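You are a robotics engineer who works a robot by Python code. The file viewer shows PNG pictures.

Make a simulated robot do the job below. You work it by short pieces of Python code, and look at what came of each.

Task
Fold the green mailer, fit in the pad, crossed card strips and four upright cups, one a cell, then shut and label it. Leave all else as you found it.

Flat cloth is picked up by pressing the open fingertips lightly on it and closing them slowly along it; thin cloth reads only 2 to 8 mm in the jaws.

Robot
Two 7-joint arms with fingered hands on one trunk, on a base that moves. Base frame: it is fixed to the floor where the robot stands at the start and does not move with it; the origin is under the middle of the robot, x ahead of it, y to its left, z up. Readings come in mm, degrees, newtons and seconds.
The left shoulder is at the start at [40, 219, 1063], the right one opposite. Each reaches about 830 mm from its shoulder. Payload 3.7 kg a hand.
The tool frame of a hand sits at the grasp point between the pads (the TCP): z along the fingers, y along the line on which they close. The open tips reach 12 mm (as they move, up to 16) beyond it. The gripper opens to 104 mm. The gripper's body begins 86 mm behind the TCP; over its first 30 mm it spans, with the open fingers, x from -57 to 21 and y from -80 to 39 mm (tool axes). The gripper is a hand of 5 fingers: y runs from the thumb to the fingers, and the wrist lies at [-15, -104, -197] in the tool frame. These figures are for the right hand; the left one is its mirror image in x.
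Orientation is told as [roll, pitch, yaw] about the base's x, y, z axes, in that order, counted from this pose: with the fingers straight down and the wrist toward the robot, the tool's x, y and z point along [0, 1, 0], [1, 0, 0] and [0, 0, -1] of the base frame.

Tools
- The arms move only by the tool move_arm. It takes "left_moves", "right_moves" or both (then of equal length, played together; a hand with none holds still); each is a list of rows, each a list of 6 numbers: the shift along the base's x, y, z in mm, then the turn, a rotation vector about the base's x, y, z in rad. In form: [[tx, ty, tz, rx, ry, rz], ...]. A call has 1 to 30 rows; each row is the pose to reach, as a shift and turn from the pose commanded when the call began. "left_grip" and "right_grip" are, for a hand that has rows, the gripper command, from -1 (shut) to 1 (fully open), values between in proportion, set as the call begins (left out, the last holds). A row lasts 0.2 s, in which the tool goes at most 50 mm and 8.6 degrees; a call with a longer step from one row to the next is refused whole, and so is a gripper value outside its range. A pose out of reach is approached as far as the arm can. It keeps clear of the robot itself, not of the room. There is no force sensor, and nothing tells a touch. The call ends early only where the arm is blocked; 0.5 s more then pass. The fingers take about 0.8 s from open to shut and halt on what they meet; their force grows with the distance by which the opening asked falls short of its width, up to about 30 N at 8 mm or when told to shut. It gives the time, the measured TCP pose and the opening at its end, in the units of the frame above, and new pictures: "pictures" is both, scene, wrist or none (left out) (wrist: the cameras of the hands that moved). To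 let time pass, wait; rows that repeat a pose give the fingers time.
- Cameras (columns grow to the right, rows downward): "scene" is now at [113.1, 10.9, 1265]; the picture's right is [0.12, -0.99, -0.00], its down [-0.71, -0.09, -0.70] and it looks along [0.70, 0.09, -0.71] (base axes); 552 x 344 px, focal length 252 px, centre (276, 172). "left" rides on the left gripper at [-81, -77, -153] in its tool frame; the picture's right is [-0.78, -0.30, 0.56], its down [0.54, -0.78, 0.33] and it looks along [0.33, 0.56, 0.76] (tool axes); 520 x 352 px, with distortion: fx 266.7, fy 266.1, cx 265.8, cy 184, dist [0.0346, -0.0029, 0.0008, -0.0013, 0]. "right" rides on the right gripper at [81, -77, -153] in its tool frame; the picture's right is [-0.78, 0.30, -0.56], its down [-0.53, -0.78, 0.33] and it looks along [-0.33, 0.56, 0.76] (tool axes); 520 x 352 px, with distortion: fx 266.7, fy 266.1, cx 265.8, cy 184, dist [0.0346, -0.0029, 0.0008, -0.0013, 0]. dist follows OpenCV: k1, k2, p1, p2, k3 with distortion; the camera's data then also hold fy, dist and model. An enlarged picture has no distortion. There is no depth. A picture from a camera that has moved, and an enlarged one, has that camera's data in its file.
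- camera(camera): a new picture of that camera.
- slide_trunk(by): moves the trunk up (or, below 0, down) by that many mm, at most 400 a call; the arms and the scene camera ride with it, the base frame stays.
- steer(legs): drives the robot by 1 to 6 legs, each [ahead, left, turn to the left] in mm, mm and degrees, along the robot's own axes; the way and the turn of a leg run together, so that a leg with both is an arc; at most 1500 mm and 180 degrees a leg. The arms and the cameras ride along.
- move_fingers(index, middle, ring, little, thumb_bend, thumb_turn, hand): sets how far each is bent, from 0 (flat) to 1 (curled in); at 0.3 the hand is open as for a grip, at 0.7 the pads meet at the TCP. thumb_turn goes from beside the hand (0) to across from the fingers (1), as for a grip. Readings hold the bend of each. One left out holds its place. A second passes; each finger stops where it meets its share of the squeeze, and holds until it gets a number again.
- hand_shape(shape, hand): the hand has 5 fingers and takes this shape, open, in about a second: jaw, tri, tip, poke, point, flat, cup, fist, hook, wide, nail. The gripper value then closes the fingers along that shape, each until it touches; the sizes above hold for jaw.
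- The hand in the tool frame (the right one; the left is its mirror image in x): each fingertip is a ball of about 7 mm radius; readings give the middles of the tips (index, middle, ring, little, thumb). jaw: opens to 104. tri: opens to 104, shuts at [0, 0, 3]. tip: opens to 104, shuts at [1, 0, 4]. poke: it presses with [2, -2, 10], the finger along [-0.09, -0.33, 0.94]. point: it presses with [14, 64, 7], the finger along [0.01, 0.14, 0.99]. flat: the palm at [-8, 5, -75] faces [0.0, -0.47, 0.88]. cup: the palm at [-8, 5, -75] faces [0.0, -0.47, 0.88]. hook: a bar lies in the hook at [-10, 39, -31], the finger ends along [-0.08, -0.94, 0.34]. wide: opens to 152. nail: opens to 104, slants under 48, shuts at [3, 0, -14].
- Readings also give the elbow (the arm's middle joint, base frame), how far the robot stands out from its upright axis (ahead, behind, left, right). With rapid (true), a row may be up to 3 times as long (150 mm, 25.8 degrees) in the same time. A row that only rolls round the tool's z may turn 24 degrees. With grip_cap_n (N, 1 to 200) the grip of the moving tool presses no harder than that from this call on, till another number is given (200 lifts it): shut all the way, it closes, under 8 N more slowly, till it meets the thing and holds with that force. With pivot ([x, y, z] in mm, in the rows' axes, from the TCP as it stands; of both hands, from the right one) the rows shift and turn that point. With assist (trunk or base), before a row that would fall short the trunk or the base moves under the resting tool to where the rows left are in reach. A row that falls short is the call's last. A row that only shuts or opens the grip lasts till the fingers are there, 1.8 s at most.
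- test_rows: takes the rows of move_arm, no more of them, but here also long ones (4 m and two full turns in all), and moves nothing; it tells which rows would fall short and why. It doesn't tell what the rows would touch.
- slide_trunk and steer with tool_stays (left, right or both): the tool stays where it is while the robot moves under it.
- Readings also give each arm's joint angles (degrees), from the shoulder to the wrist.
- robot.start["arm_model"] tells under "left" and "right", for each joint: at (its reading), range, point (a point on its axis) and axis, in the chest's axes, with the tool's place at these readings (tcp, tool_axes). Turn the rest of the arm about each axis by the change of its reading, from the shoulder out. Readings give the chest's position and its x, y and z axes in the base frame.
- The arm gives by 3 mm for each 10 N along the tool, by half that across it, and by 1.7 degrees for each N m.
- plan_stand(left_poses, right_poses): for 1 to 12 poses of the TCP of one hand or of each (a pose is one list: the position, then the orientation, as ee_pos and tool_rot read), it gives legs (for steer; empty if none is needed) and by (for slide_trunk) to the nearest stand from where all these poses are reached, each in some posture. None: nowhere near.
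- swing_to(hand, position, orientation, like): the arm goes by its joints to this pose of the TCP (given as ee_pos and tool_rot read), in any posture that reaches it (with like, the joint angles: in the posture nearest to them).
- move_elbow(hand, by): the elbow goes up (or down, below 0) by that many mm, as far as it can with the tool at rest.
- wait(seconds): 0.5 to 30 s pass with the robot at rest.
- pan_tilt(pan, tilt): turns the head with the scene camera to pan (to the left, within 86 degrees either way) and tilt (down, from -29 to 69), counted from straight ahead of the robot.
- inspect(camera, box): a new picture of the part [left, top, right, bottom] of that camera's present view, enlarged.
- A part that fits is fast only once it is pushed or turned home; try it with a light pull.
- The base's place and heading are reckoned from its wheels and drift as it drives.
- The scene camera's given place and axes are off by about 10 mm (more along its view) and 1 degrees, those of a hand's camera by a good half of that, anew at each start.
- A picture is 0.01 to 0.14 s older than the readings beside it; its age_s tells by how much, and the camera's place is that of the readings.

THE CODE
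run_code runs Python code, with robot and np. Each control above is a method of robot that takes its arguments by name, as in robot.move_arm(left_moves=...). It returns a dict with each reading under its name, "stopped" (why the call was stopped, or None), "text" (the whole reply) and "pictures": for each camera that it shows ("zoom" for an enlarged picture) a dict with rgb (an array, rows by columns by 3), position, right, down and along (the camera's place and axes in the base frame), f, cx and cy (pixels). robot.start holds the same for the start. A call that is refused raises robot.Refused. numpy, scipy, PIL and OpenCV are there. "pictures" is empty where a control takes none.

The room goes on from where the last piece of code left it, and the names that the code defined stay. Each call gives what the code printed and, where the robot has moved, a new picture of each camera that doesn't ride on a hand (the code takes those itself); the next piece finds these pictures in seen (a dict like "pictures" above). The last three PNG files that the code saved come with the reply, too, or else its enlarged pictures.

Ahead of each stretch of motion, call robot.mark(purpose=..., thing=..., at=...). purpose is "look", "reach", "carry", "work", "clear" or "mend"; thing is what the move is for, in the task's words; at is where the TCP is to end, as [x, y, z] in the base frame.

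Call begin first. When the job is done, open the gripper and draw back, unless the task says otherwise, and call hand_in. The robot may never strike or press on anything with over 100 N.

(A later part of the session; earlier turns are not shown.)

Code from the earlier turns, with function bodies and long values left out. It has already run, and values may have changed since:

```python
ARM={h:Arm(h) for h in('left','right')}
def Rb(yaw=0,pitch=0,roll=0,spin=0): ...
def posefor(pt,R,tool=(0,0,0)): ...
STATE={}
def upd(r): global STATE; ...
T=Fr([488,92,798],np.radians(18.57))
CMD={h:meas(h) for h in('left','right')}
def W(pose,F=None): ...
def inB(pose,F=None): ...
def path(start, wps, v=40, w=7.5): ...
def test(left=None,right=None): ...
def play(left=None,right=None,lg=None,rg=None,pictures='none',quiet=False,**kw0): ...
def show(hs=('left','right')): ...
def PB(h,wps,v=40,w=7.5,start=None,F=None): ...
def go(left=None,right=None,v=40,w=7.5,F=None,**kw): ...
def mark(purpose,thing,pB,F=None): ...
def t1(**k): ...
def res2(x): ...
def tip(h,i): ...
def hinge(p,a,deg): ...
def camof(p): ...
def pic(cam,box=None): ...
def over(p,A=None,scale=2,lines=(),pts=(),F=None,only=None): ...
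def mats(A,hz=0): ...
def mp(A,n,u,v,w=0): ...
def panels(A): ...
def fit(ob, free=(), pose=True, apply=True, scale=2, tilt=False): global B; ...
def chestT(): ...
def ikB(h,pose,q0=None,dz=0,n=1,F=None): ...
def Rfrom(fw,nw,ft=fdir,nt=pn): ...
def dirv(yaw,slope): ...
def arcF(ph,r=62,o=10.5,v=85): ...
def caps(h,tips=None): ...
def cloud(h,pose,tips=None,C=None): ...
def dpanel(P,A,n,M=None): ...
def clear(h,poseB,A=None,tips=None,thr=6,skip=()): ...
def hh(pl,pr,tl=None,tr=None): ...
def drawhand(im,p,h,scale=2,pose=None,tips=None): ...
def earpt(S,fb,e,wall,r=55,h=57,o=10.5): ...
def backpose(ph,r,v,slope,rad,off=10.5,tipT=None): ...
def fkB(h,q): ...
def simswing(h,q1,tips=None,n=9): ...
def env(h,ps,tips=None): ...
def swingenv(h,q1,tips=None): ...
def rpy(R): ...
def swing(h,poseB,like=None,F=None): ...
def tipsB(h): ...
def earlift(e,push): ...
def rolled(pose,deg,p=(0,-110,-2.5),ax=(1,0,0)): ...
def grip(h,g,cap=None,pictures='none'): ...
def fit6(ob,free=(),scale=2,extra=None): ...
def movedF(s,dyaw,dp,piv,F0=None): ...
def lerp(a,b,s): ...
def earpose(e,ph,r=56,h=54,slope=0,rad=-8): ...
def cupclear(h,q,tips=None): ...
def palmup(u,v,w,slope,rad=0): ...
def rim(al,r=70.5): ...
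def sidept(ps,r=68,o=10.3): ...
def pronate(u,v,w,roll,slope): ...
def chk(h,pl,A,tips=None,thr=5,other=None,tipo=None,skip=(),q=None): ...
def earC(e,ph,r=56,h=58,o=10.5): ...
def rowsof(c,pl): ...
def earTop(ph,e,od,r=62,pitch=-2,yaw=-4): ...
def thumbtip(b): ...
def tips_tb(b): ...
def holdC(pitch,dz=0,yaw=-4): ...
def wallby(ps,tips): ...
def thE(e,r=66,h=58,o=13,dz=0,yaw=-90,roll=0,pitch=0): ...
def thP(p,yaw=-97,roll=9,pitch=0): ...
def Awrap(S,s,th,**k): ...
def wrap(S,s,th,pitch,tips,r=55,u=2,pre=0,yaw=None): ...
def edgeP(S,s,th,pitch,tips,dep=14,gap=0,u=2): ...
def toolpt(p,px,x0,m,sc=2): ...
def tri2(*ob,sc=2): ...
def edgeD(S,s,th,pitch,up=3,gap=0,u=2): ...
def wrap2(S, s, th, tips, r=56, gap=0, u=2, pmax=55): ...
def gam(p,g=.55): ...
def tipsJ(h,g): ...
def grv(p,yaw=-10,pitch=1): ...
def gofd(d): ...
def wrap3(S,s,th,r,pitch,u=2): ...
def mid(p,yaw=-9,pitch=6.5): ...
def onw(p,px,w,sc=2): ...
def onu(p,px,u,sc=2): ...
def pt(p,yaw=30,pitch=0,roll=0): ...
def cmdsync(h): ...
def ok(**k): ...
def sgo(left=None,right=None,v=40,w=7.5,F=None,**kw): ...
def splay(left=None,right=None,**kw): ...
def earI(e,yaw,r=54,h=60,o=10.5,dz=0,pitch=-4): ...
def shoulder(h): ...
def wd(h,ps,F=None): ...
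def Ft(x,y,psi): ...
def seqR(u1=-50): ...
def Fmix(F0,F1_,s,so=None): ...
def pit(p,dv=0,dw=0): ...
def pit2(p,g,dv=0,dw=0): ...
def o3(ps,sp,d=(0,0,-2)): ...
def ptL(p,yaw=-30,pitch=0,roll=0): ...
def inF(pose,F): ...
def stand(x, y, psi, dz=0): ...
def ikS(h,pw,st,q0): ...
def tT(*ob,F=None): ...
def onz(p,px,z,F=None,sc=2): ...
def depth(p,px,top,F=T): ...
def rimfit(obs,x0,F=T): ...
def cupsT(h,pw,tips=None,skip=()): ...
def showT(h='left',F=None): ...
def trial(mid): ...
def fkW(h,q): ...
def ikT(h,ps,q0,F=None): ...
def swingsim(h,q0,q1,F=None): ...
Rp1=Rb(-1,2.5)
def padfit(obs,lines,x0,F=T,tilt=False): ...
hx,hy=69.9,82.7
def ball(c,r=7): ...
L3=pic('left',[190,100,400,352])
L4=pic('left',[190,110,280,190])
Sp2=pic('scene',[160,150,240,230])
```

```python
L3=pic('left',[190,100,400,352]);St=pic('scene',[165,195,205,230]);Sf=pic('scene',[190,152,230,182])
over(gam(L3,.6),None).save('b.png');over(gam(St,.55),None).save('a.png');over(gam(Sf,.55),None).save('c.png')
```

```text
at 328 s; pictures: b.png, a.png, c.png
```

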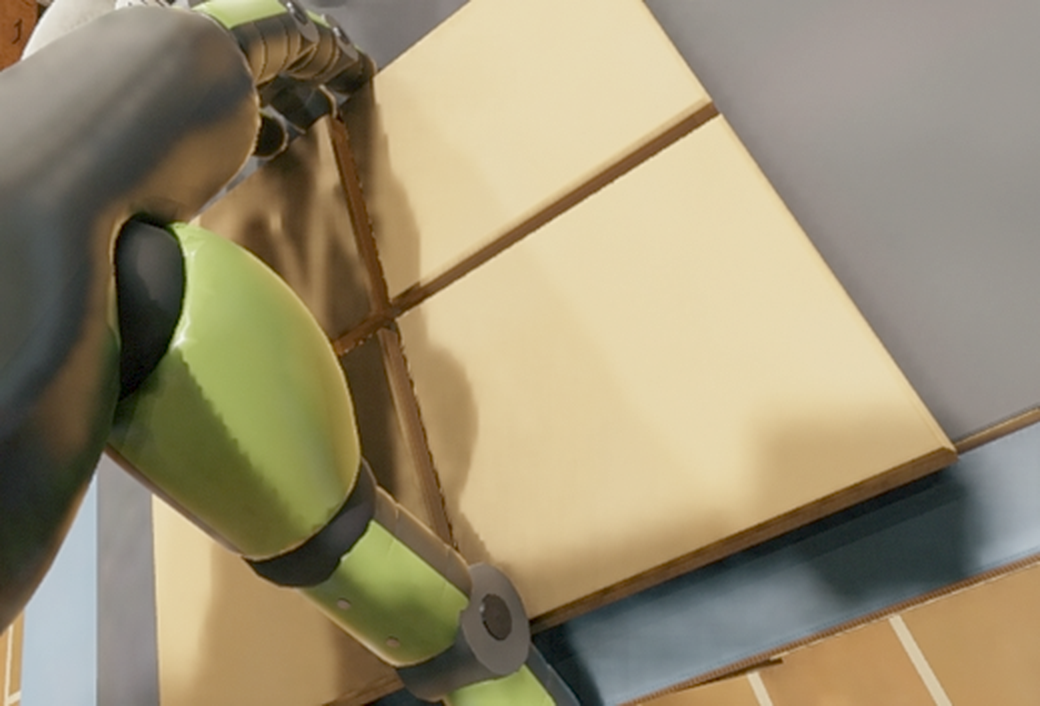

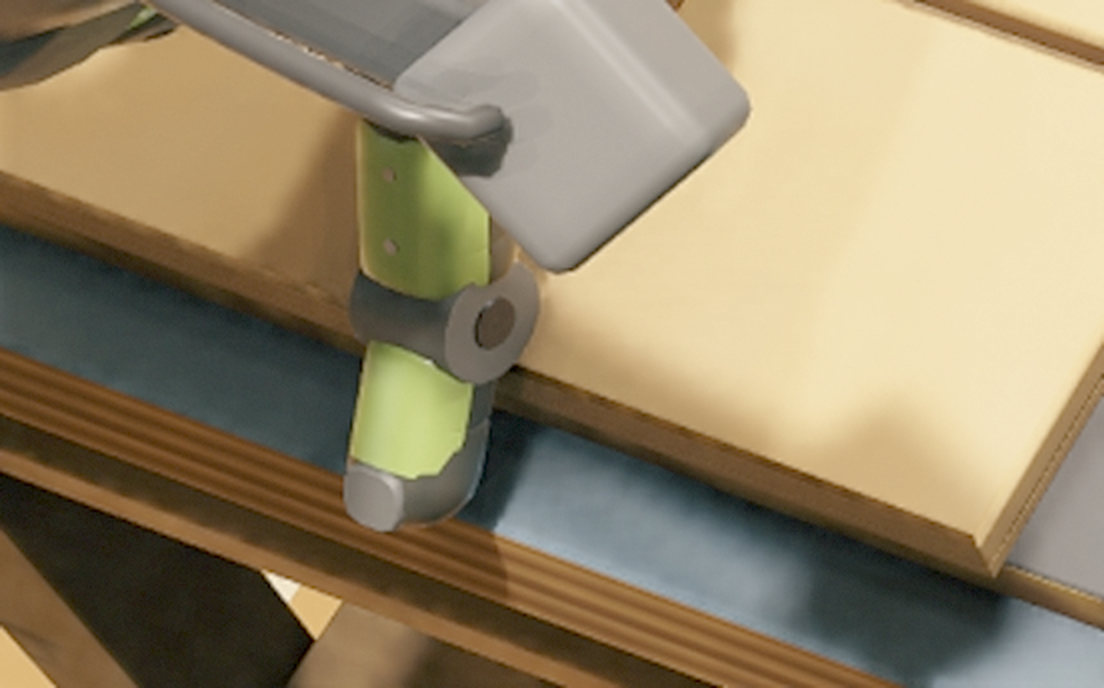

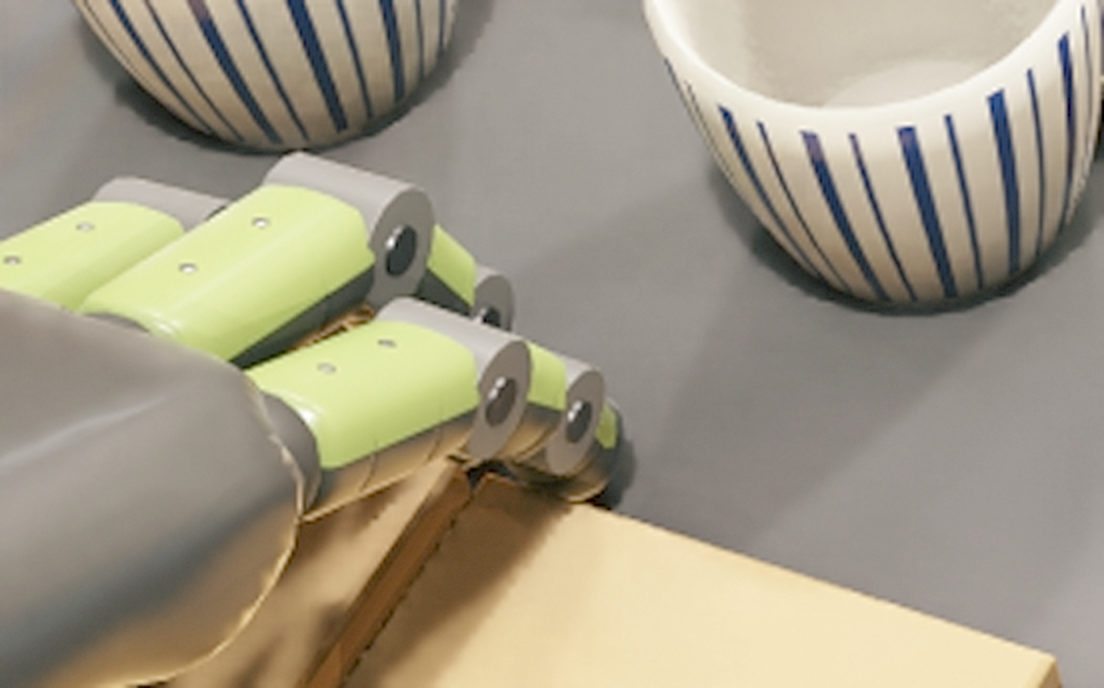

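```python
print('thumb IP',tT((St,(493,322)),(L3,(494,617))))
print('idx PIP',tT((Sf,(500,401)),(L3,(297,15))),'DIP',tT((Sf,(580,420)),(L3,(345,38))))
print('pad FR',tT((St,(978,535)),(L3,(950,447))), 'tray edge',onz(L3,(1039,410),14).round(1))
```

```text
thumb IP (array([ 25. , 426.7,  42. ]), [0.1, 0.1])
idx PIP (array([155.5, 421.3,  57.2]), [0.1, 0.1]) DIP (array([170.1, 423.4,  34.2]), [0.6, 0.6])
pad FR (array([ 24.1, 361.5,  24.9]), [0.9, 0.9]) tray edge [ 24.6 349.2  14. ]
at 328 s; pictures: none, as the robot has not moved
```

```python
sgo(left=[([89.5,437.3,10.3],Rp1,.6)],F=T,lg=.72,grip_cap_n=12);showT()
L4=pic('left',[190,110,280,190]);St=pic('scene',[165,195,205,230]);L3=pic('left',[190,100,400,352])
over(gam(L4,.5),None).save('c.png');over(gam(St,.55),None).save('a.png');over(gam(L3,.6),None).save('b.png')
```

```text
left tcpB [-151.4  391.9    6.2] err [1.3 1.8 0.3] ang 0.2 open 143.5 bend [0.18, 0.19, 0.17, 0.14, 0.0, 1.0] q [-63 128  -3 116 157  36 -33]
left tcp [ 91.1 438.8  10.6] err [1.6 1.5 0.3] open 143.5 tips [[168.7, 431.8, 24.4], [170.4, 448.6, 22.4], [169.3, 465.6, 24.6], [159.0, 480.8, 40.7], [10.4, 440.4, 18.5]]
at 329 s; pictures: scene, c.png, a.png, b.png
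```

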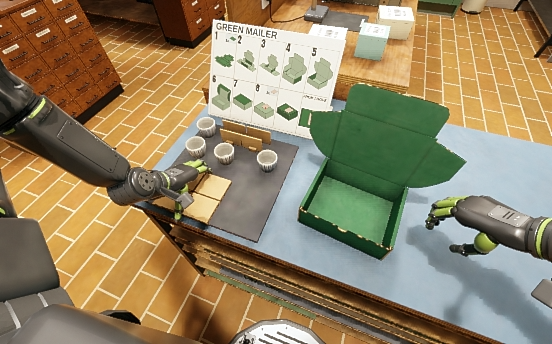

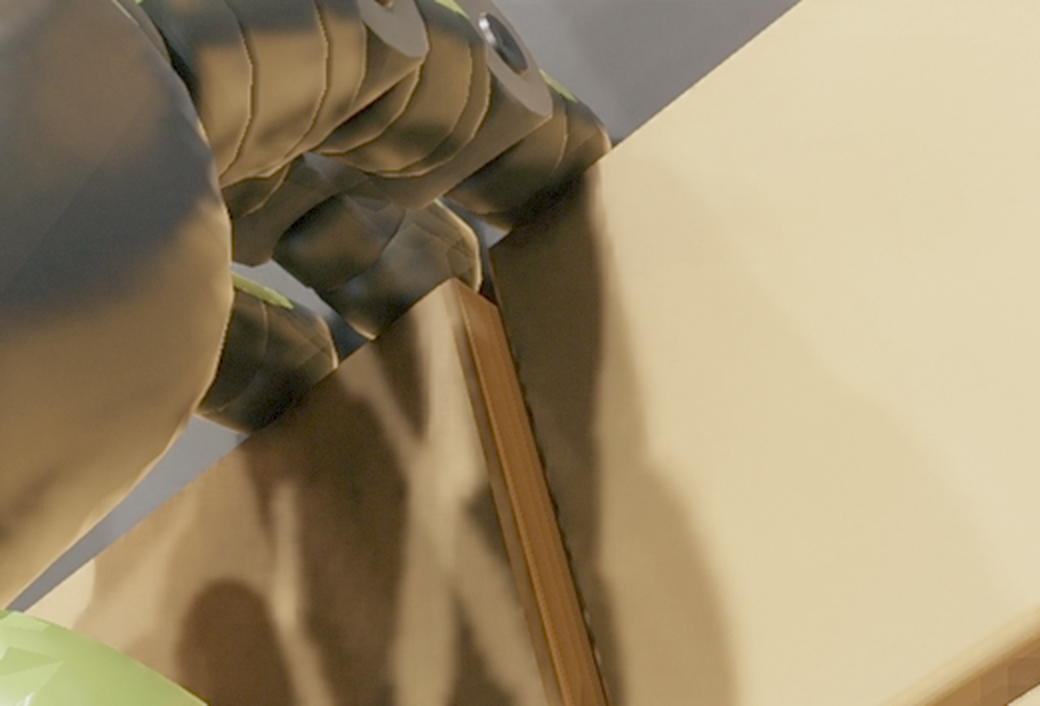

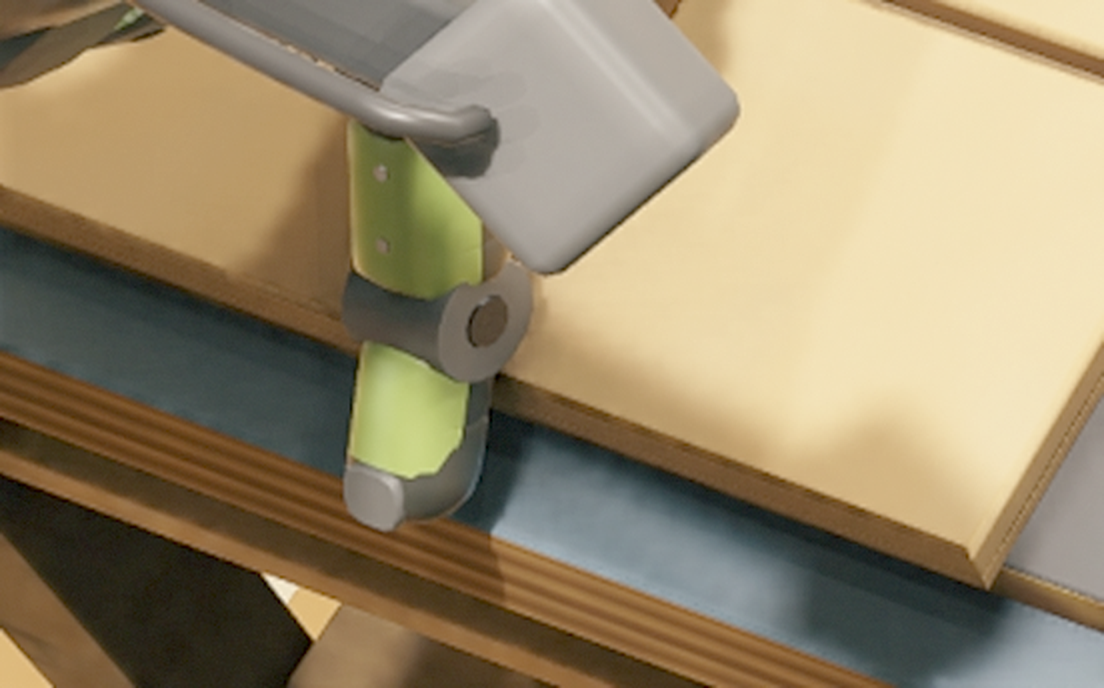

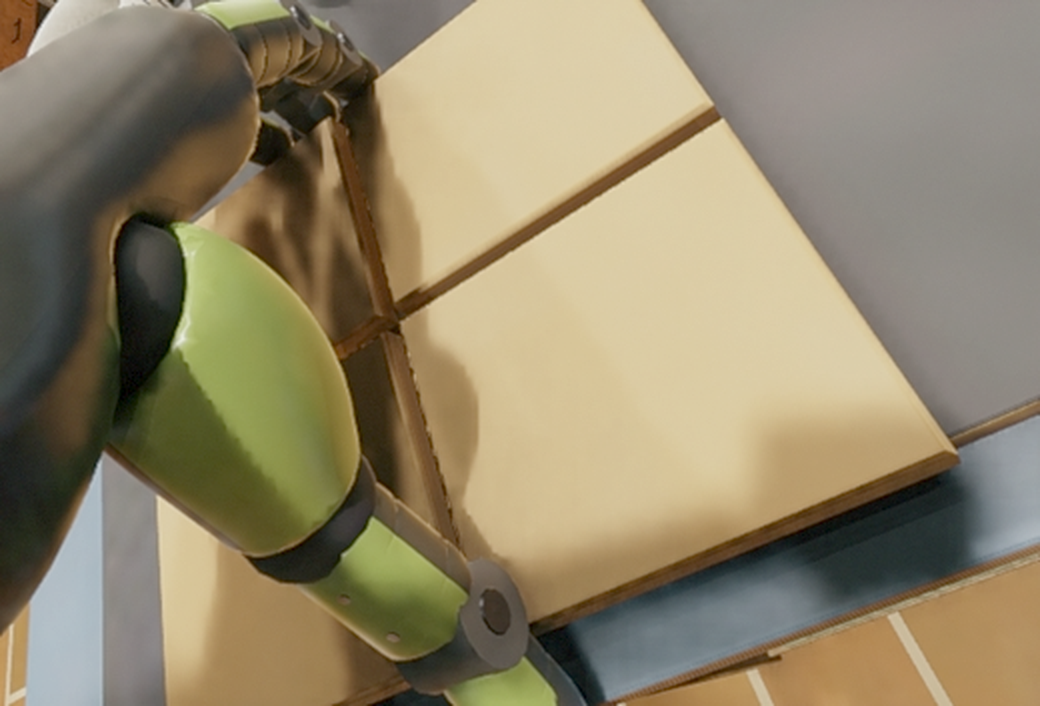

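```python
mark('carry','pad',[0,0,8])
sgo(left=[([89.5,437.3,14],Rp1,2),([89.5,437.3,22],Rp1,4)],F=T);showT()
L4=pic('left',[190,110,280,190]);St=pic('scene',[165,195,205,230]);L3=pic('left',[190,100,400,352])
over(gam(L4,.5),None).save('c.png');over(gam(St,.55),None).save('a.png');over(gam(L3,.6),None).save('b.png')
```

```text
left tcpB [-152.5  392.3   17.9] err [0.3 2.1 0.3] ang 0.2 open 143.5 bend [0.21, 0.2, 0.2, 0.14, 0.0, 1.0] q [-60 128  -5 118 158  36 -33]
left tcp [ 90.1 439.4  22.3] err [0.6 2.1 0.3] open 143.5 tips [[163.5, 432.1, 33.8], [166.5, 448.5, 34.8], [164.8, 465.9, 34.4], [158.0, 481.3, 52.6], [13.0, 440.7, 28.8]]
at 330 s; pictures: scene, c.png, a.png, b.png
```

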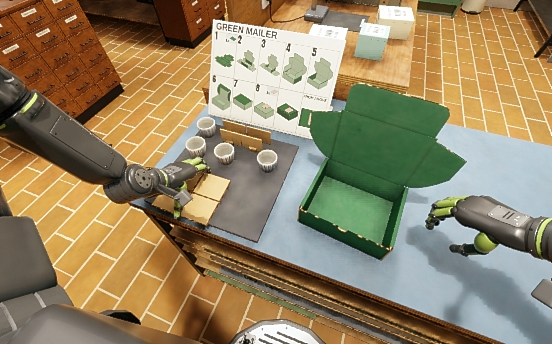

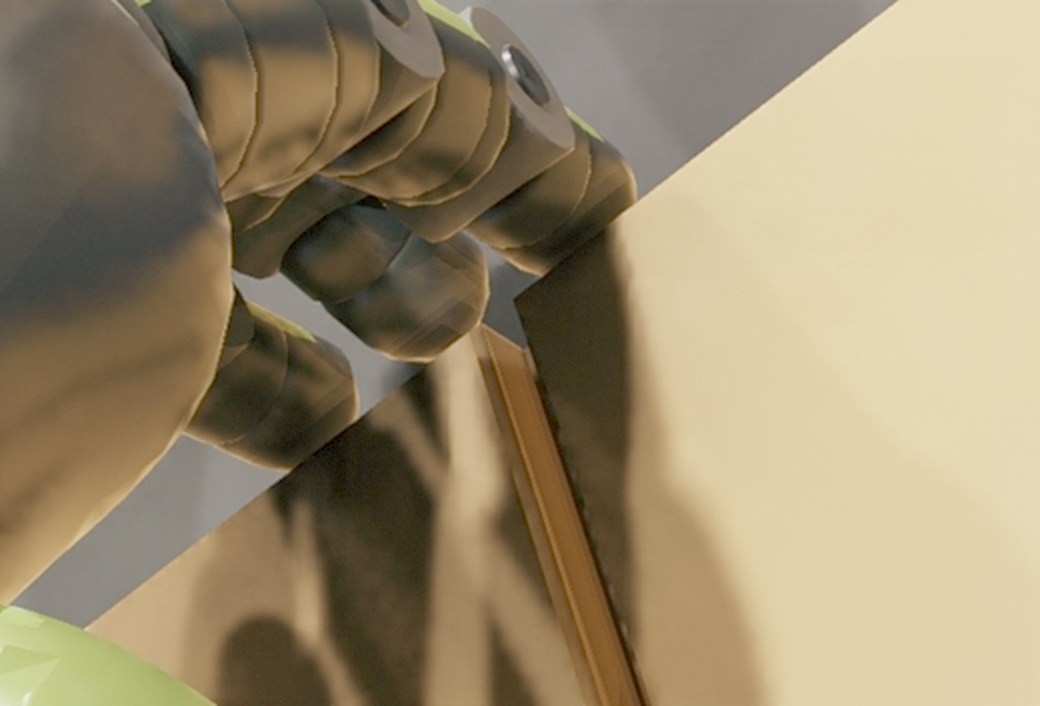

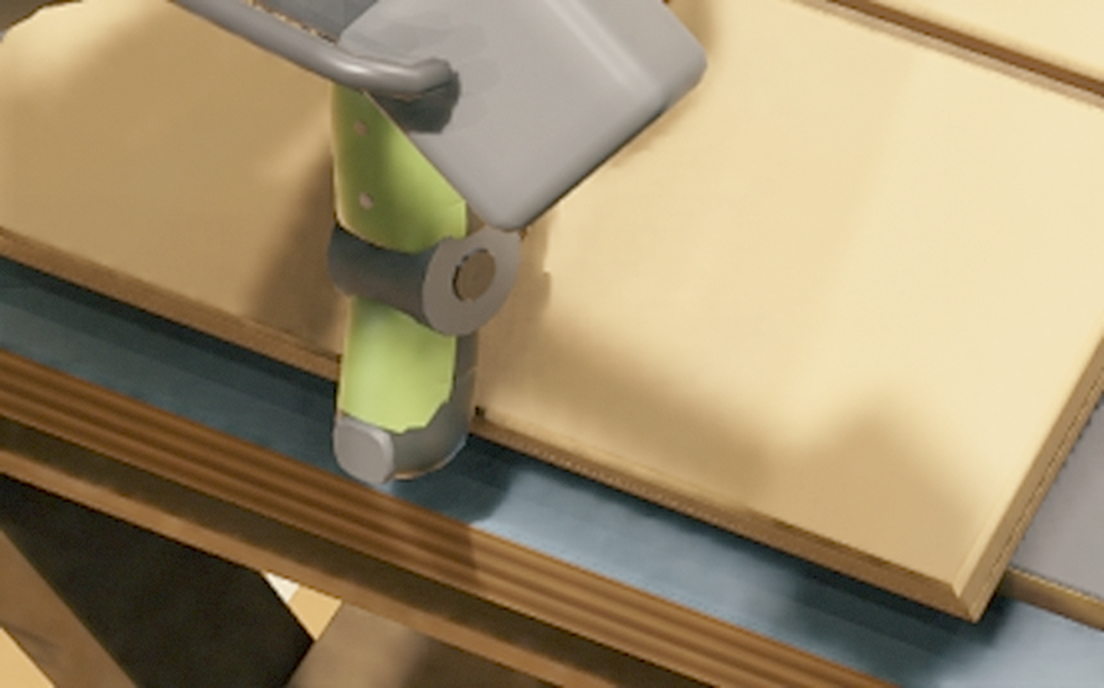

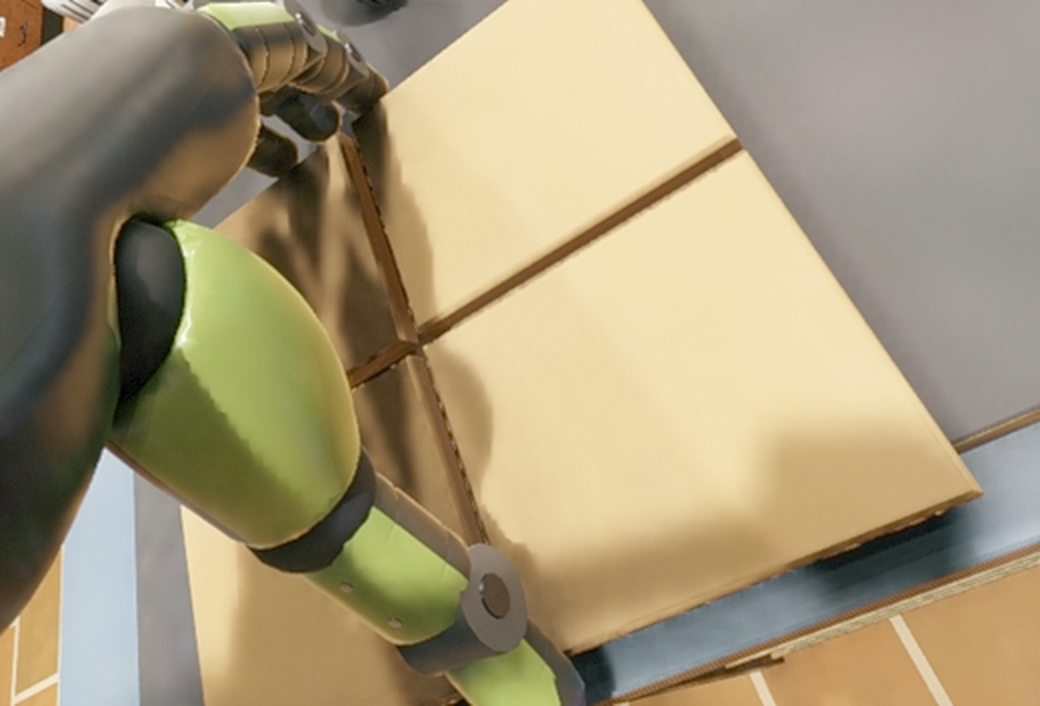

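```python
print('table edge',onz(L3,(1039,551),2).round(1),onz(L3,(650,680),2).round(1))
mark('work','pad (slide it over the table edge)',[48,437,9],T)
sgo(left=[([89.5,437.3,14],Rp1,4)],F=T)
sgo(left=[([89.5,437.3,10],Rp1,2),([89,437.3,8],Rp1,1)],F=T,lg=.97,grip_cap_n=200);showT()
pl=PB('left',[([80,437.3,7.5],Rp1,6),([46,437.3,7.5],Rp1,9)],F=T);print(test(left=pl)[:200])
```

```text
table edge [  7.6 359.4   2. ] [ 11.1 428.4   2. ]
left tcpB [-153.4  390.3   13.3] err [-0.7  0.2  3.7] ang 0.8 open 136.5 bend [0.2, 0.21, 0.19, 0.16, 0.0, 1.0] q [-61 129  -4 117 158  35 -33]
left tcpB [-151.3  390.4    4.8] err [2.  0.3 1.2] ang 0.2 open 150.3 bend [0.15, 0.17, 0.13, 0.02, 0.0, 1.0] q [-64 128  -2 116 158  36 -34]
left tcp [ 91.  437.3   9.2] err [ 2.  -0.   1.2] open 150.3 tips [[172.2, 429.8, 25.5], [172.3, 447.5, 25.6], [174.0, 464.0, 29.0], [165.1, 481.4, 47.4], [6.7, 440.6, 21.1]]
every row is in reach
left fingertips at the last pose, as now bent (base frame): [[472.0, 541.0, 822.0], [467.0, 557.0, 821.0], [463.0, 573.0, 825.0], [449.0, 587.0, 844.0], [312.0, 496.0, 818.0]]
at 333 s; pictures: scene
```

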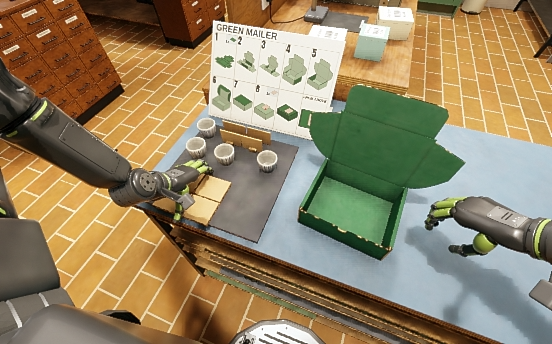

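```python
sgo(left=[([87,437.3,6],Rp1,3),([76,437.3,6],Rp1,7),([45.5,437.3,6],Rp1,10)],F=T);showT()
Sp2=pic('scene',[140,150,240,240]);L3=pic('left',[190,100,400,352])
over(Sp2,None).save('a.png');over(gam(L3,.6),None).save('b.png')
qc=np.array(STATE['left_joint angles'])
for p_,yaw in [(70,0),(60,0),(70,-10)]:
  for ql in ([0,20,-20,90,10,-80,40],[-20,50,-20,100,0,-80,70]):
    ps=([-5,440,19],Rb(yaw,p_));q,e=ikT('left',ps,ql);print(p_,yaw,q.round(),round(e),wd('left',ps,T))
```

```text
left tcpB [-196.9  384.1    2.1] err [-0.6  0.6  0.5] ang 0.1 open 148.6 bend [0.16, 0.17, 0.13, 0.01, 0.0, 1.0] q [-63 122  -7 122 153  42 -36]
left tcp [ 45.  438.    6.5] err [-0.5  0.7  0.5] open 148.6 tips [[124.4, 430.8, 23.0], [126.2, 448.2, 23.3], [127.9, 464.7, 26.8], [120.4, 482.2, 45.7], [-36.5, 438.7, 16.3]]
70 0 [-32.  -2.  36.  90. -28.  59.  43.] 0 460
70 0 [ -38.   48.  -23.   90. -125.  -73.  164.] 0 460
60 0 [-39.   1.  32. 100. -30.  44.  47.] 0 424
60 0 [ -46.   52.  -17.  100. -118.  -62.  159.] 0 424
70 -10 [-36.  12.  26.  85. -17.  62.  40.] 0 476
70 -10 [ -31.   58.  -37.   85. -124.  -80.  170.] 0 476
at 334 s; pictures: scene, a.png, b.png
```

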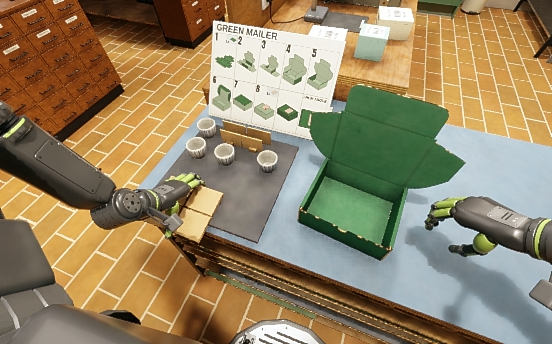

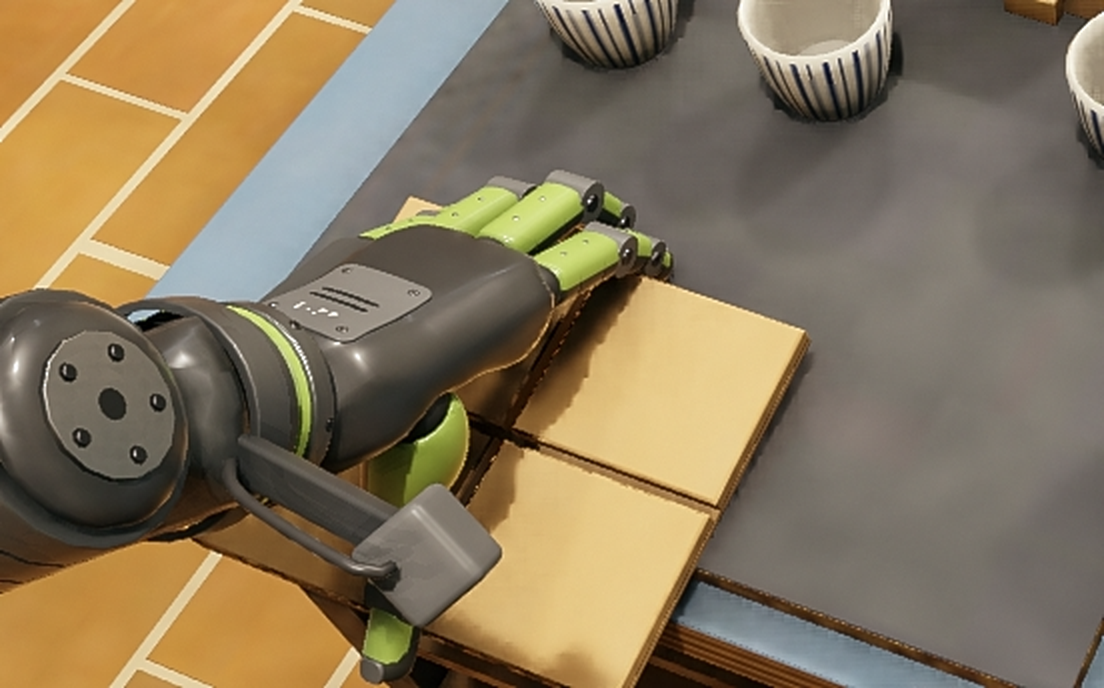

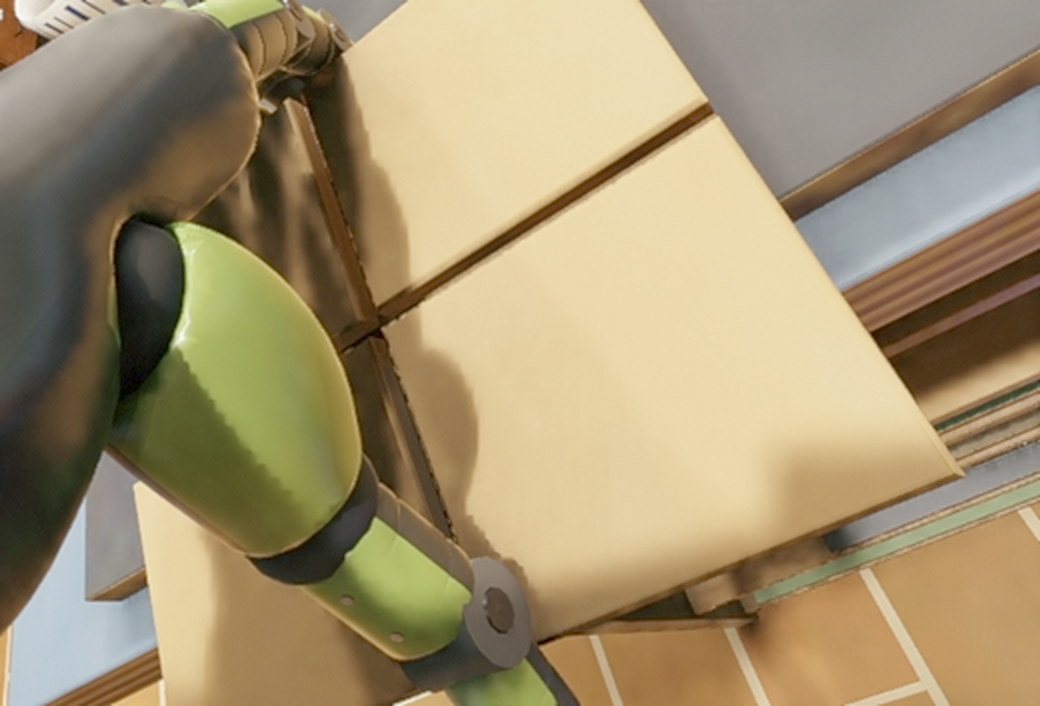

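```python
obs=[(L3,(-hx,-hy,0),(963,475)),(L3,(0,0,0),(381,323)),(L3,(2,-hy,0),(705,101)),(L3,(-2,-hy,0),(716,114)),(L3,(hx,hy,0),(134,484))]
obs=obs[:4]
lines=[(L3,(-hx,hy,0),(hx,hy,0),(136,495)),(L3,(-hx,hy,0),(hx,hy,0),(165,704)),(L3,(hx,-hy,0),(hx,hy,0),(408,1)),(L3,(-hx,-hy,0),(hx,-hy,0),(640,1)),(L3,(-hx,-hy,0),(-hx,hy,0),(540,641))]
Rpad,tpad=padfit(obs,lines,[50,441,21,-1,0,0]);padfit(obs,lines,[50,441,21,-1,0,0],tilt=True)
print(onz(L3,(846,291),2).round(1),onz(L3,(780,198),14).round(1))
pa=PB('left',[([50,438,22],Rp1,10),([30,442,62],Rb(-2,14),25),([-40,446,70],Rb(-2,42),35),([-62,444,30],Rb(-1,66),35)],F=T)
print(len(pa),test(left=pa)[:300])
pb=PB('left',[([-5,441,19],Rb(-1,68),30),([-5,441,70],Rb(-1,66)),([20,330,160],Rb(-5,55)),([120,90,200],Rb(-9,42))],F=T,start=pa[-1])
pb+=PB('left',[([0,0,105],Rb(0,38)),([-75,0,20],Rb(0,0))],start=pb[-1])
al=(pa+pb)[::-1][::2][::-1];print(len(al),test(left=al)[:400])
q=qc
for p in al: q,e=ikB('left',inB(p),q);print(inF(p,T)[0].round(),q.round(),round(e),wd('left',inB(p)))
```

```text
[ 45.7 441.   23.3  -1.8   0.    0. ] 16.8
[ 45.5 441.3  23.8  -1.9   0.2  -8.2] 3.6
[  8.7 358.2   2. ] [ 24.9 358.2  14. ]
11 every row is in reach
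left fingertips at the last pose, as now bent (base frame): [[310.0, 494.0, 907.0], [306.0, 511.0, 908.0], [298.0, 526.0, 910.0], [273.0, 536.0, 912.0], [246.0, 480.0, 759.0]]
18 left hand would fall short: row 10, 11, 12, 13 (row 10: joint 4 at its end (1 is at the shoulder); short by 36.0 mm and 3.0 degrees; another posture of the arm reaches the last pose; with assist the robot looks for a place from which the rows are in reach)
left fingertips at the last pose, as now bent (base frame): [[658.0, 172.0, 835.0], [656.0, 189.0, 834.0], [654.0, 206.0, 838.0], [644.0, 222.0
[ 49. 438.  26.] [-57. 124. -11. 124. 154.  40. -36.] 0 324
[ 25. 443.  63.] [-42. 113. -29. 131. 134.  52. -35.] 0 291
[-14. 446.  69.] [-41. 103. -43. 129. 111.  70. -32.] 0 298
[-44. 446.  69.] [-44.  91. -46. 122.  93.  82. -31.] 0 333
[-59. 445.  47.] [-42.  73. -45. 106.  77.  87. -28.] 0 398
[-22. 442.  20.] [-31.  60. -44.  92.  68.  85. -22.] 0 451
[ -5. 441.  55.] [-34.  67. -41. 102.  73.  83. -26.] 0 417
[  1. 409. 118.] [-41.  81. -38. 122.  83.  82. -37.] 0 331
[ 19. 334. 159.] [-37.  80. -36. 139.  94.  71. -56.] 0 251
[ 40. 270. 177.] [-40.  49. -18. 142. 102.  39. -80.] 19 211
[ 67. 201. 191.] [ -28.   20.  -23.  142.  132.   31. -130.] 27 204
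[101. 128. 199.] [  -9.   11.  -38.  142.  144.   57. -150.] 2 236
[143.  70. 175.] [  -2.    1.  -41.  128.  142.   56. -149.] 0 304
[176.  38. 131.] [   1.   -3.  -40.  114.  138.   50. -144.] 0 365
[180.  26.  97.] [   2.   -4.  -40.  108.  138.   49. -142.] 0 390
[172.  23.  67.] [   2.   -6.  -40.  106.  143.   55. -145.] 0 399
[150.  27.  42.] [   4.   -7.  -38.  106.  152.   67. -152.] 0 398
[107.  40.  24.] [   4.  -10.  -35.  108.  159.   83. -158.] 0 390
at 334 s; pictures: scene
```

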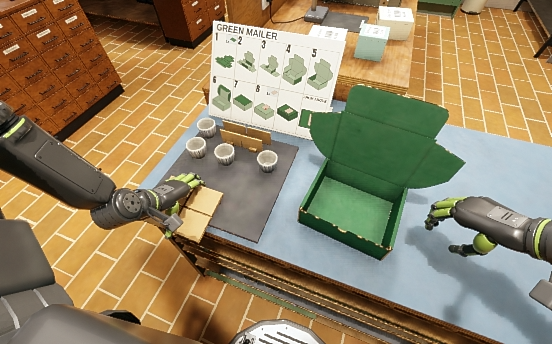

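```python
mark('clear','pad',[58,437,30],T)
c=inF(CMD['left'],T);tipT=np.array([0,82,-14.])
pvt=c[0]+c[1]@tipT
sgo(left=[posefor(pvt+[2,0,0],Rb(-1,-2),tipT)+(3,),posefor(pvt+[7,0,2],Rb(-1,-5),tipT)+(3,)],F=T,w=1.6,lg=1);showT()
Sp2=pic('scene',[140,150,240,240]);L3=pic('left',[190,100,400,352])
over(Sp2,None).save('a.png');over(gam(L3,.6),None).save('b.png')
```

```text
left tcpB [-189.7  384.8   15.1] err [1.2 0.4 0.7] ang 0.2 open 151.3 bend [0.14, 0.16, 0.13, 0.01, 0.0, 1.0] q [-58 131 -10 121 161  32 -34]
left tcp [ 52.2 437.6  19.5] err [1.3 0.2 0.7] open 151.3 tips [[135.6, 430.2, 26.0], [135.6, 447.5, 25.4], [138.1, 463.6, 30.3], [132.0, 481.6, 48.8], [-30.3, 438.4, 41.6]]
at 336 s; pictures: scene, a.png, b.png
```

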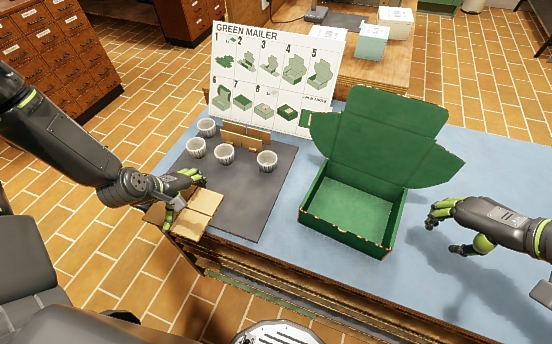

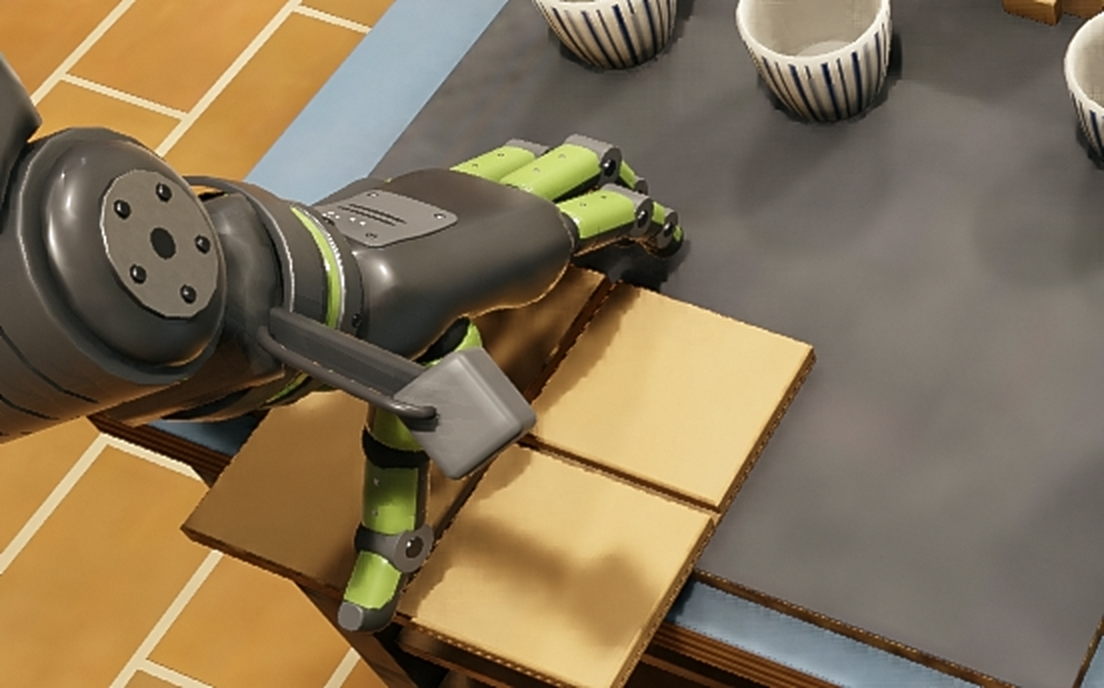

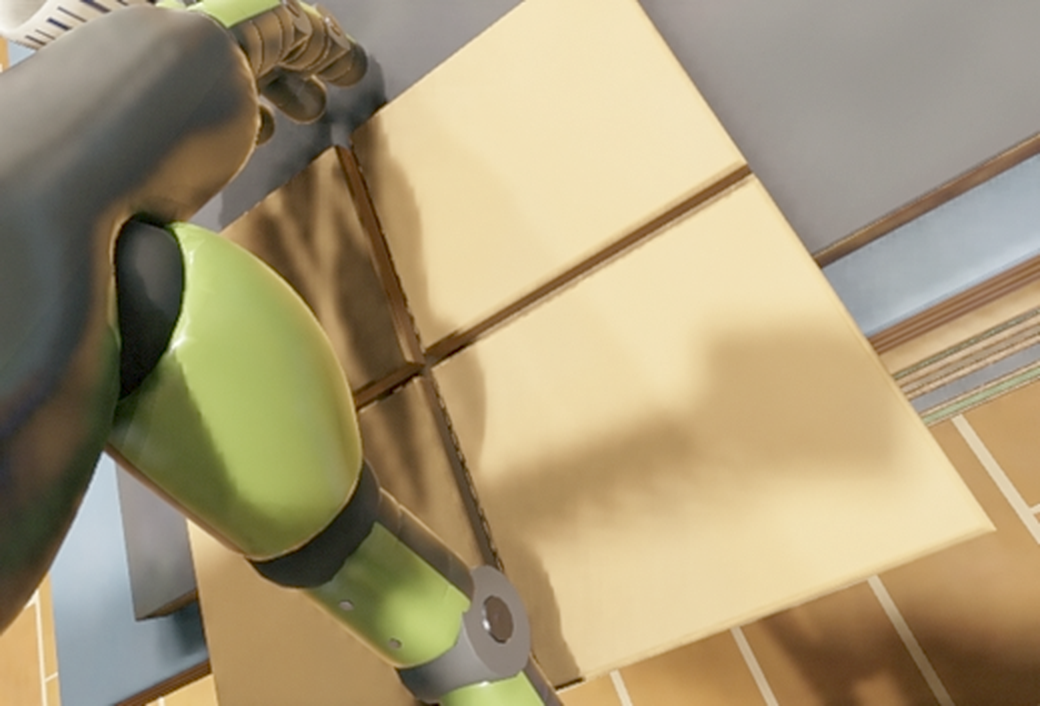

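```python
obs=[(L3,(-hx,-hy,0),(995,529)),(L3,(0,0,0),(423,365)),(L3,(2,-hy,0),(744,162)),(L3,(-2,-hy,0),(753,175))]
lines=[(L3,(-hx,hy,0),(hx,hy,0),(187,525)),(L3,(-hx,hy,0),(hx,hy,0),(216,704)),(L3,(hx,-hy,0),(hx,hy,0),(524,1)),(L3,(-hx,-hy,0),(hx,-hy,0),(638,1)),(L3,(-hx,-hy,0),(-hx,hy,0),(585,680))]
Rpad,tpad=padfit(obs,lines,[50,441,21,-1,0,0]);padfit(obs,lines,[50,441,21,-1,0,0],tilt=True)
print([onz(Sp2,px,22).round(1) for px in [(183,527),(811,346)]])
pb=PB('left',[([-5,441,60],Rb(-1,66)),([45,370,105],Rb(-8,64)),([80,250,125],Rb(-16,60)),([120,100,165],Rb(-10,48))],F=T,start=W(([-8,441,19],Rb(-1,68)),T))
pb+=PB('left',[([-5,0,105],Rb(0,40)),([-45,0,70],Rb(0,15)),([-60,0,20],Rb(0,0))],start=pb[-1])
for q in ([-31,60,-44,92,68,85,-22],[-25,30,-10,90,20,70,10],[-32,-2,36,90,-28,59,43]):
    q=np.array(q,float);print()
    for i,p in enumerate(pb):
        q,e=ikB('left',inB(p),q)
        if i%3==0 or i==len(pb)-1: print(inF(p,T)[0].round(),q.round(),round(e),wd('left',inB(p)))
```

```text
[ 48.1 442.5  22.8  -1.7   0.    0. ] 1.2
[ 48.1 442.5  22.7  -1.7  -0.1   0.7] 1.2
[array([-18.8, 526.8,  22. ]), array([114.4, 358.7,  22. ])]

[ -5. 441.  58.] [-34.  68. -41. 103.  74.  83. -26.] 0 412
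[ 51. 357. 108.] [-27.  70. -39. 119.  79.  66. -38.] 0 346
[ 81. 245. 126.] [-16.  57. -41. 127.  88.  45. -59.] 0 310
[111. 136. 154.] [  -2.   33.  -50.  132.  124.   49. -109.] 0 284
[166.  45. 128.] [  11.   12.  -55.  115.  132.   58. -122.] 0 361
[165.  29.  95.] [  13.    7.  -54.  112.  145.   67. -130.] 0 377
[133.  36.  67.] [  15.    3.  -49.  113.  162.   83. -140.] 0 373
[122.  38.  24.] [   8.   -9.  -36.  106.  161.   83. -156.] 0 401

[ -5. 441.  58.] [-51.  32.   7. 103.  32.  50.  -0.] 0 412
[ 51. 357. 108.] [-46.  32.   4. 119.  33.  30.  -6.] 0 346
[ 81. 245. 126.] [-35.  23.  -6. 127.  30.   9. -15.] 0 310
[111. 136. 154.] [-28. -11. -14. 132.  14. -19. -29.] 0 284
[166.  45. 128.] [-16. -21. -25. 115. -33. -26.   7.] 0 361
[165.  29.  95.] [-10. -21. -28. 112. -36. -43.  12.] 0 377
[133.  36.  67.] [ -4. -21. -28. 113. -30. -69.   9.] 0 373
[122.  38.  24.] [ -0. -21. -26. 106. -27. -77.   9.] 0 401

[ -5. 441.  58.] [-38.  -1.  35. 103. -30.  49.  50.] 0 412
[ 51. 357. 108.] [-39.   4.  22. 119. -39.  32.  57.] 0 346
[ 81. 245. 126.] [-36.  11.   1. 127. -51.  12.  61.] 0 310
[111. 136. 154.] [-16.  19. -33. 132. -49. -32.  52.] 0 284
[166.  45. 128.] [ -1.   1. -42. 115. -48. -46.  44.] 0 361
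[165.  29.  95.] [  3.  -3. -42. 112. -38. -57.  36.] 0 377
[133.  36.  67.] [  5.  -7. -39. 113. -25. -77.  25.] 0 373
[122.  38.  24.] [  7.  -9. -35. 106. -19. -83.  23.] 0 401
at 336 s; pictures: none, as the robot has not moved
```

```python
mark('reach','pad (overhanging edge)',[-5,444,22],T)
pa=PB('left',[([50,438,34],Rb(-1,-2),14),([25,442,64],Rb(-2,16),28),([-35,445,62],Rb(-2,44),35),([-58,445,32],Rb(-1.7,68),35)],F=T)
splay(left=pa);print(T.inv(np.array(STATE['left_elbow'])).round())
r=upd(robot.hand_shape(shape='tri',hand='left'));print(STATE['left_fingertips'],STATE['left_bend'],STATE['left_opening'])
TRI=np.array(STATE['left_fingertips'])
q=np.array(STATE['left_joint angles']);c_,A_=chestT()
for ql in ([-51,32,7,103,32,50,0],[-40,20,10,90,10,60,20]):
    q1,e=ikB('left',inB(CMD['left']),np.array(ql,float));print(q1.round())
L2=pic('left');Sp2=pic('scene',[100,150,240,270]);over(gam(L2,.8),None).save('b.png');over(Sp2,None).save('a.png')
```

```text
left tcpB [-300.3  377.5   25.5] err [-0.5  2.2 -2.1] ang 0.4 open 151.3 bend [0.14, 0.16, 0.13, 0.01, 0.0, 1.0] q [-37  62 -44  93  67  90 -21]
[-345.  558.  278.]
[[-8.5, 59.2, 2.4], [9.2, 59.8, 4.4], [25.5, -6.4, -49.7], [36.9, -7.6, -55.2], [-1.1, -60.0, 0.8]] [0.3, 0.29, 0.92, 0.92, 0.34, 0.97] 96.4
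[-53.  31.   4.  94.  28.  63.   3.]
[-51.  19.  15.  94.  10.  59.  17.]
at 340 s; pictures: scene, b.png, a.png
```

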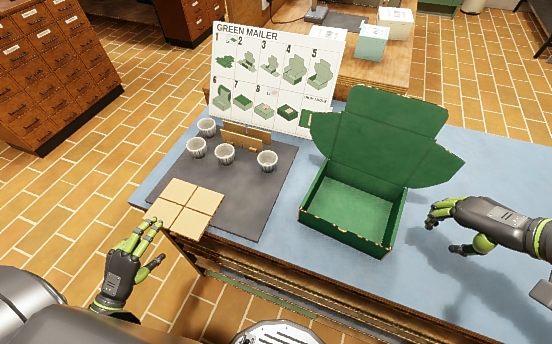

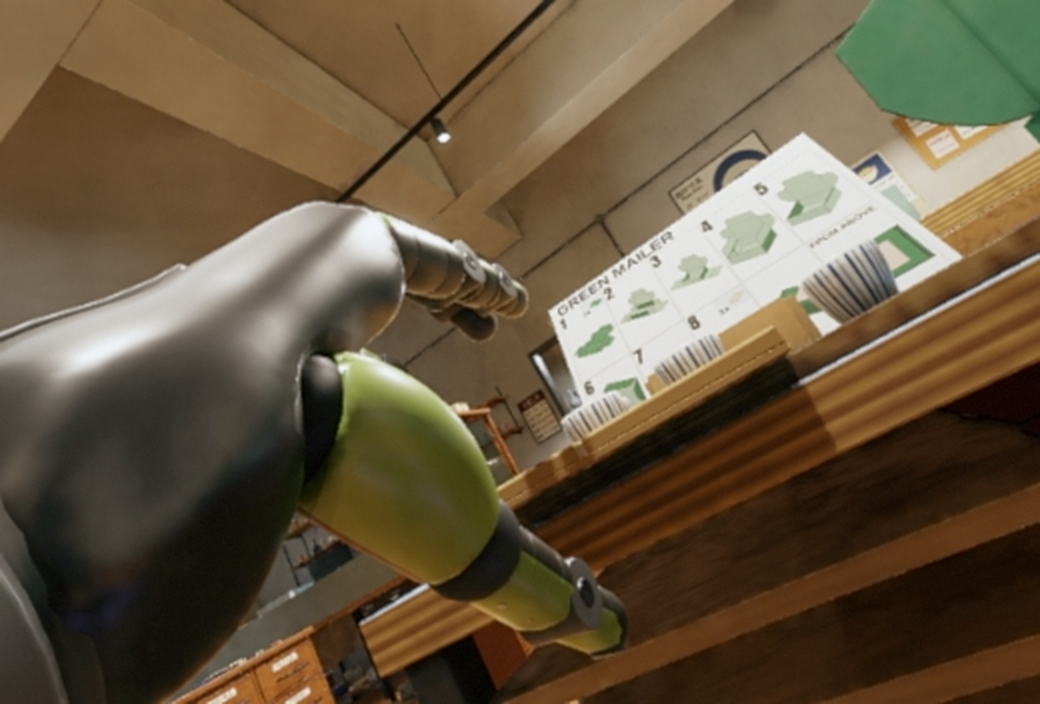

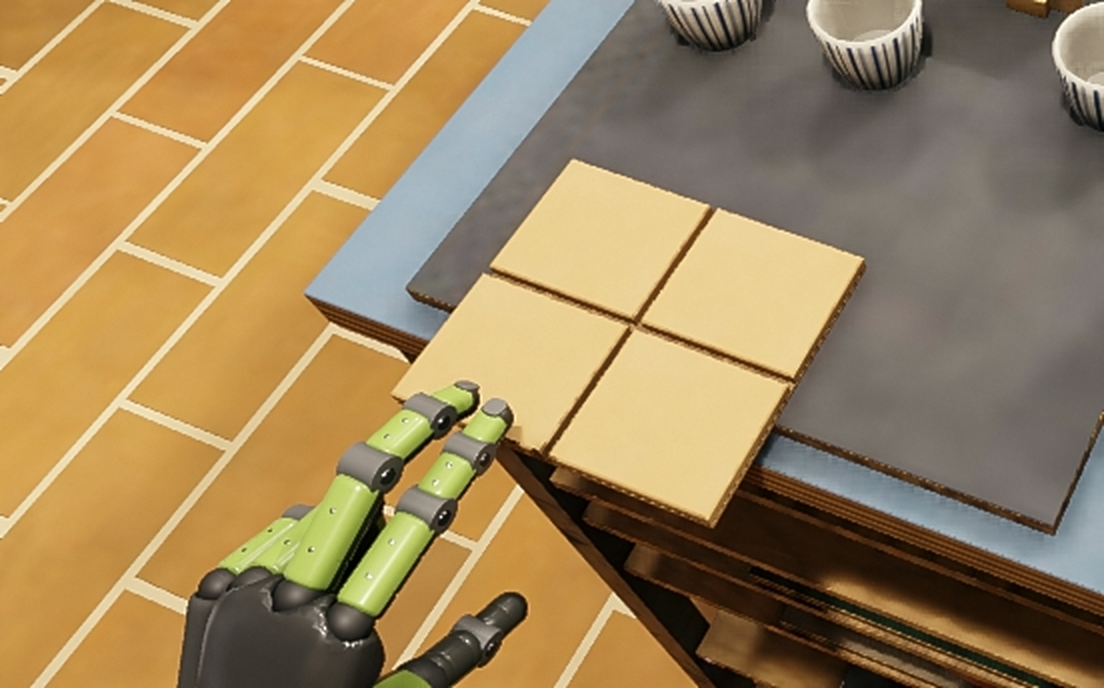

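```python
def elbowT(h,q):
    c,A=chestT();o=ARM[h].fk(np.array(q,float),True);return T.inv(c+A@o[2][3]).round()
print(elbowT('left',STATE['left_joint angles']),elbowT('left',[-53,31,4,94,28,63,3]),elbowT('left',[-51,19,15,94,10,59,17]))
r=upd(robot.move_elbow(hand='left',by=-85));show(['left']);print(T.inv(np.array(STATE['left_elbow'])).round())
Rq=Rb(-1.7,68)
pl=PB('left',[([-30,446,25],Rq,14),([-6,446,21.5],Rq,10)],F=T)
pb=PB('left',[([-5,446,60],Rb(-1,66)),([45,370,105],Rb(-8,64)),([80,250,125],Rb(-16,60)),([120,100,165],Rb(-10,48))],F=T,start=pl[-1])
pb+=PB('left',[([-5,0,105],Rb(0,40)),([-45,0,70],Rb(0,15)),([-60,0,20],Rb(0,0))],start=pb[-1])
print(len(pl+pb),test(left=(pl+pb)[:30])[:300])
```

```text
[-342.  559.  279.] [-461.  449.  236.] [-476.  393.  213.]
left tcpB [-300.2  375.9   26.5] err [-0.4  0.5 -1.1] ang 0.1 open 95.7 bend [0.31, 0.3, 0.95, 0.96, 0.35, 0.97] q [-49  13  22  94   0  58  26]
[-478.  364.  195.]
26 every row is in reach
left fingertips at the last pose, as now bent (base frame): [[651.0, 168.0, 819.0], [649.0, 186.0, 818.0], [581.0, 190.0, 877.0], [578.0, 202.0, 883.0], [533.0, 157.0, 821.0]]
at 344 s; pictures: scene
```

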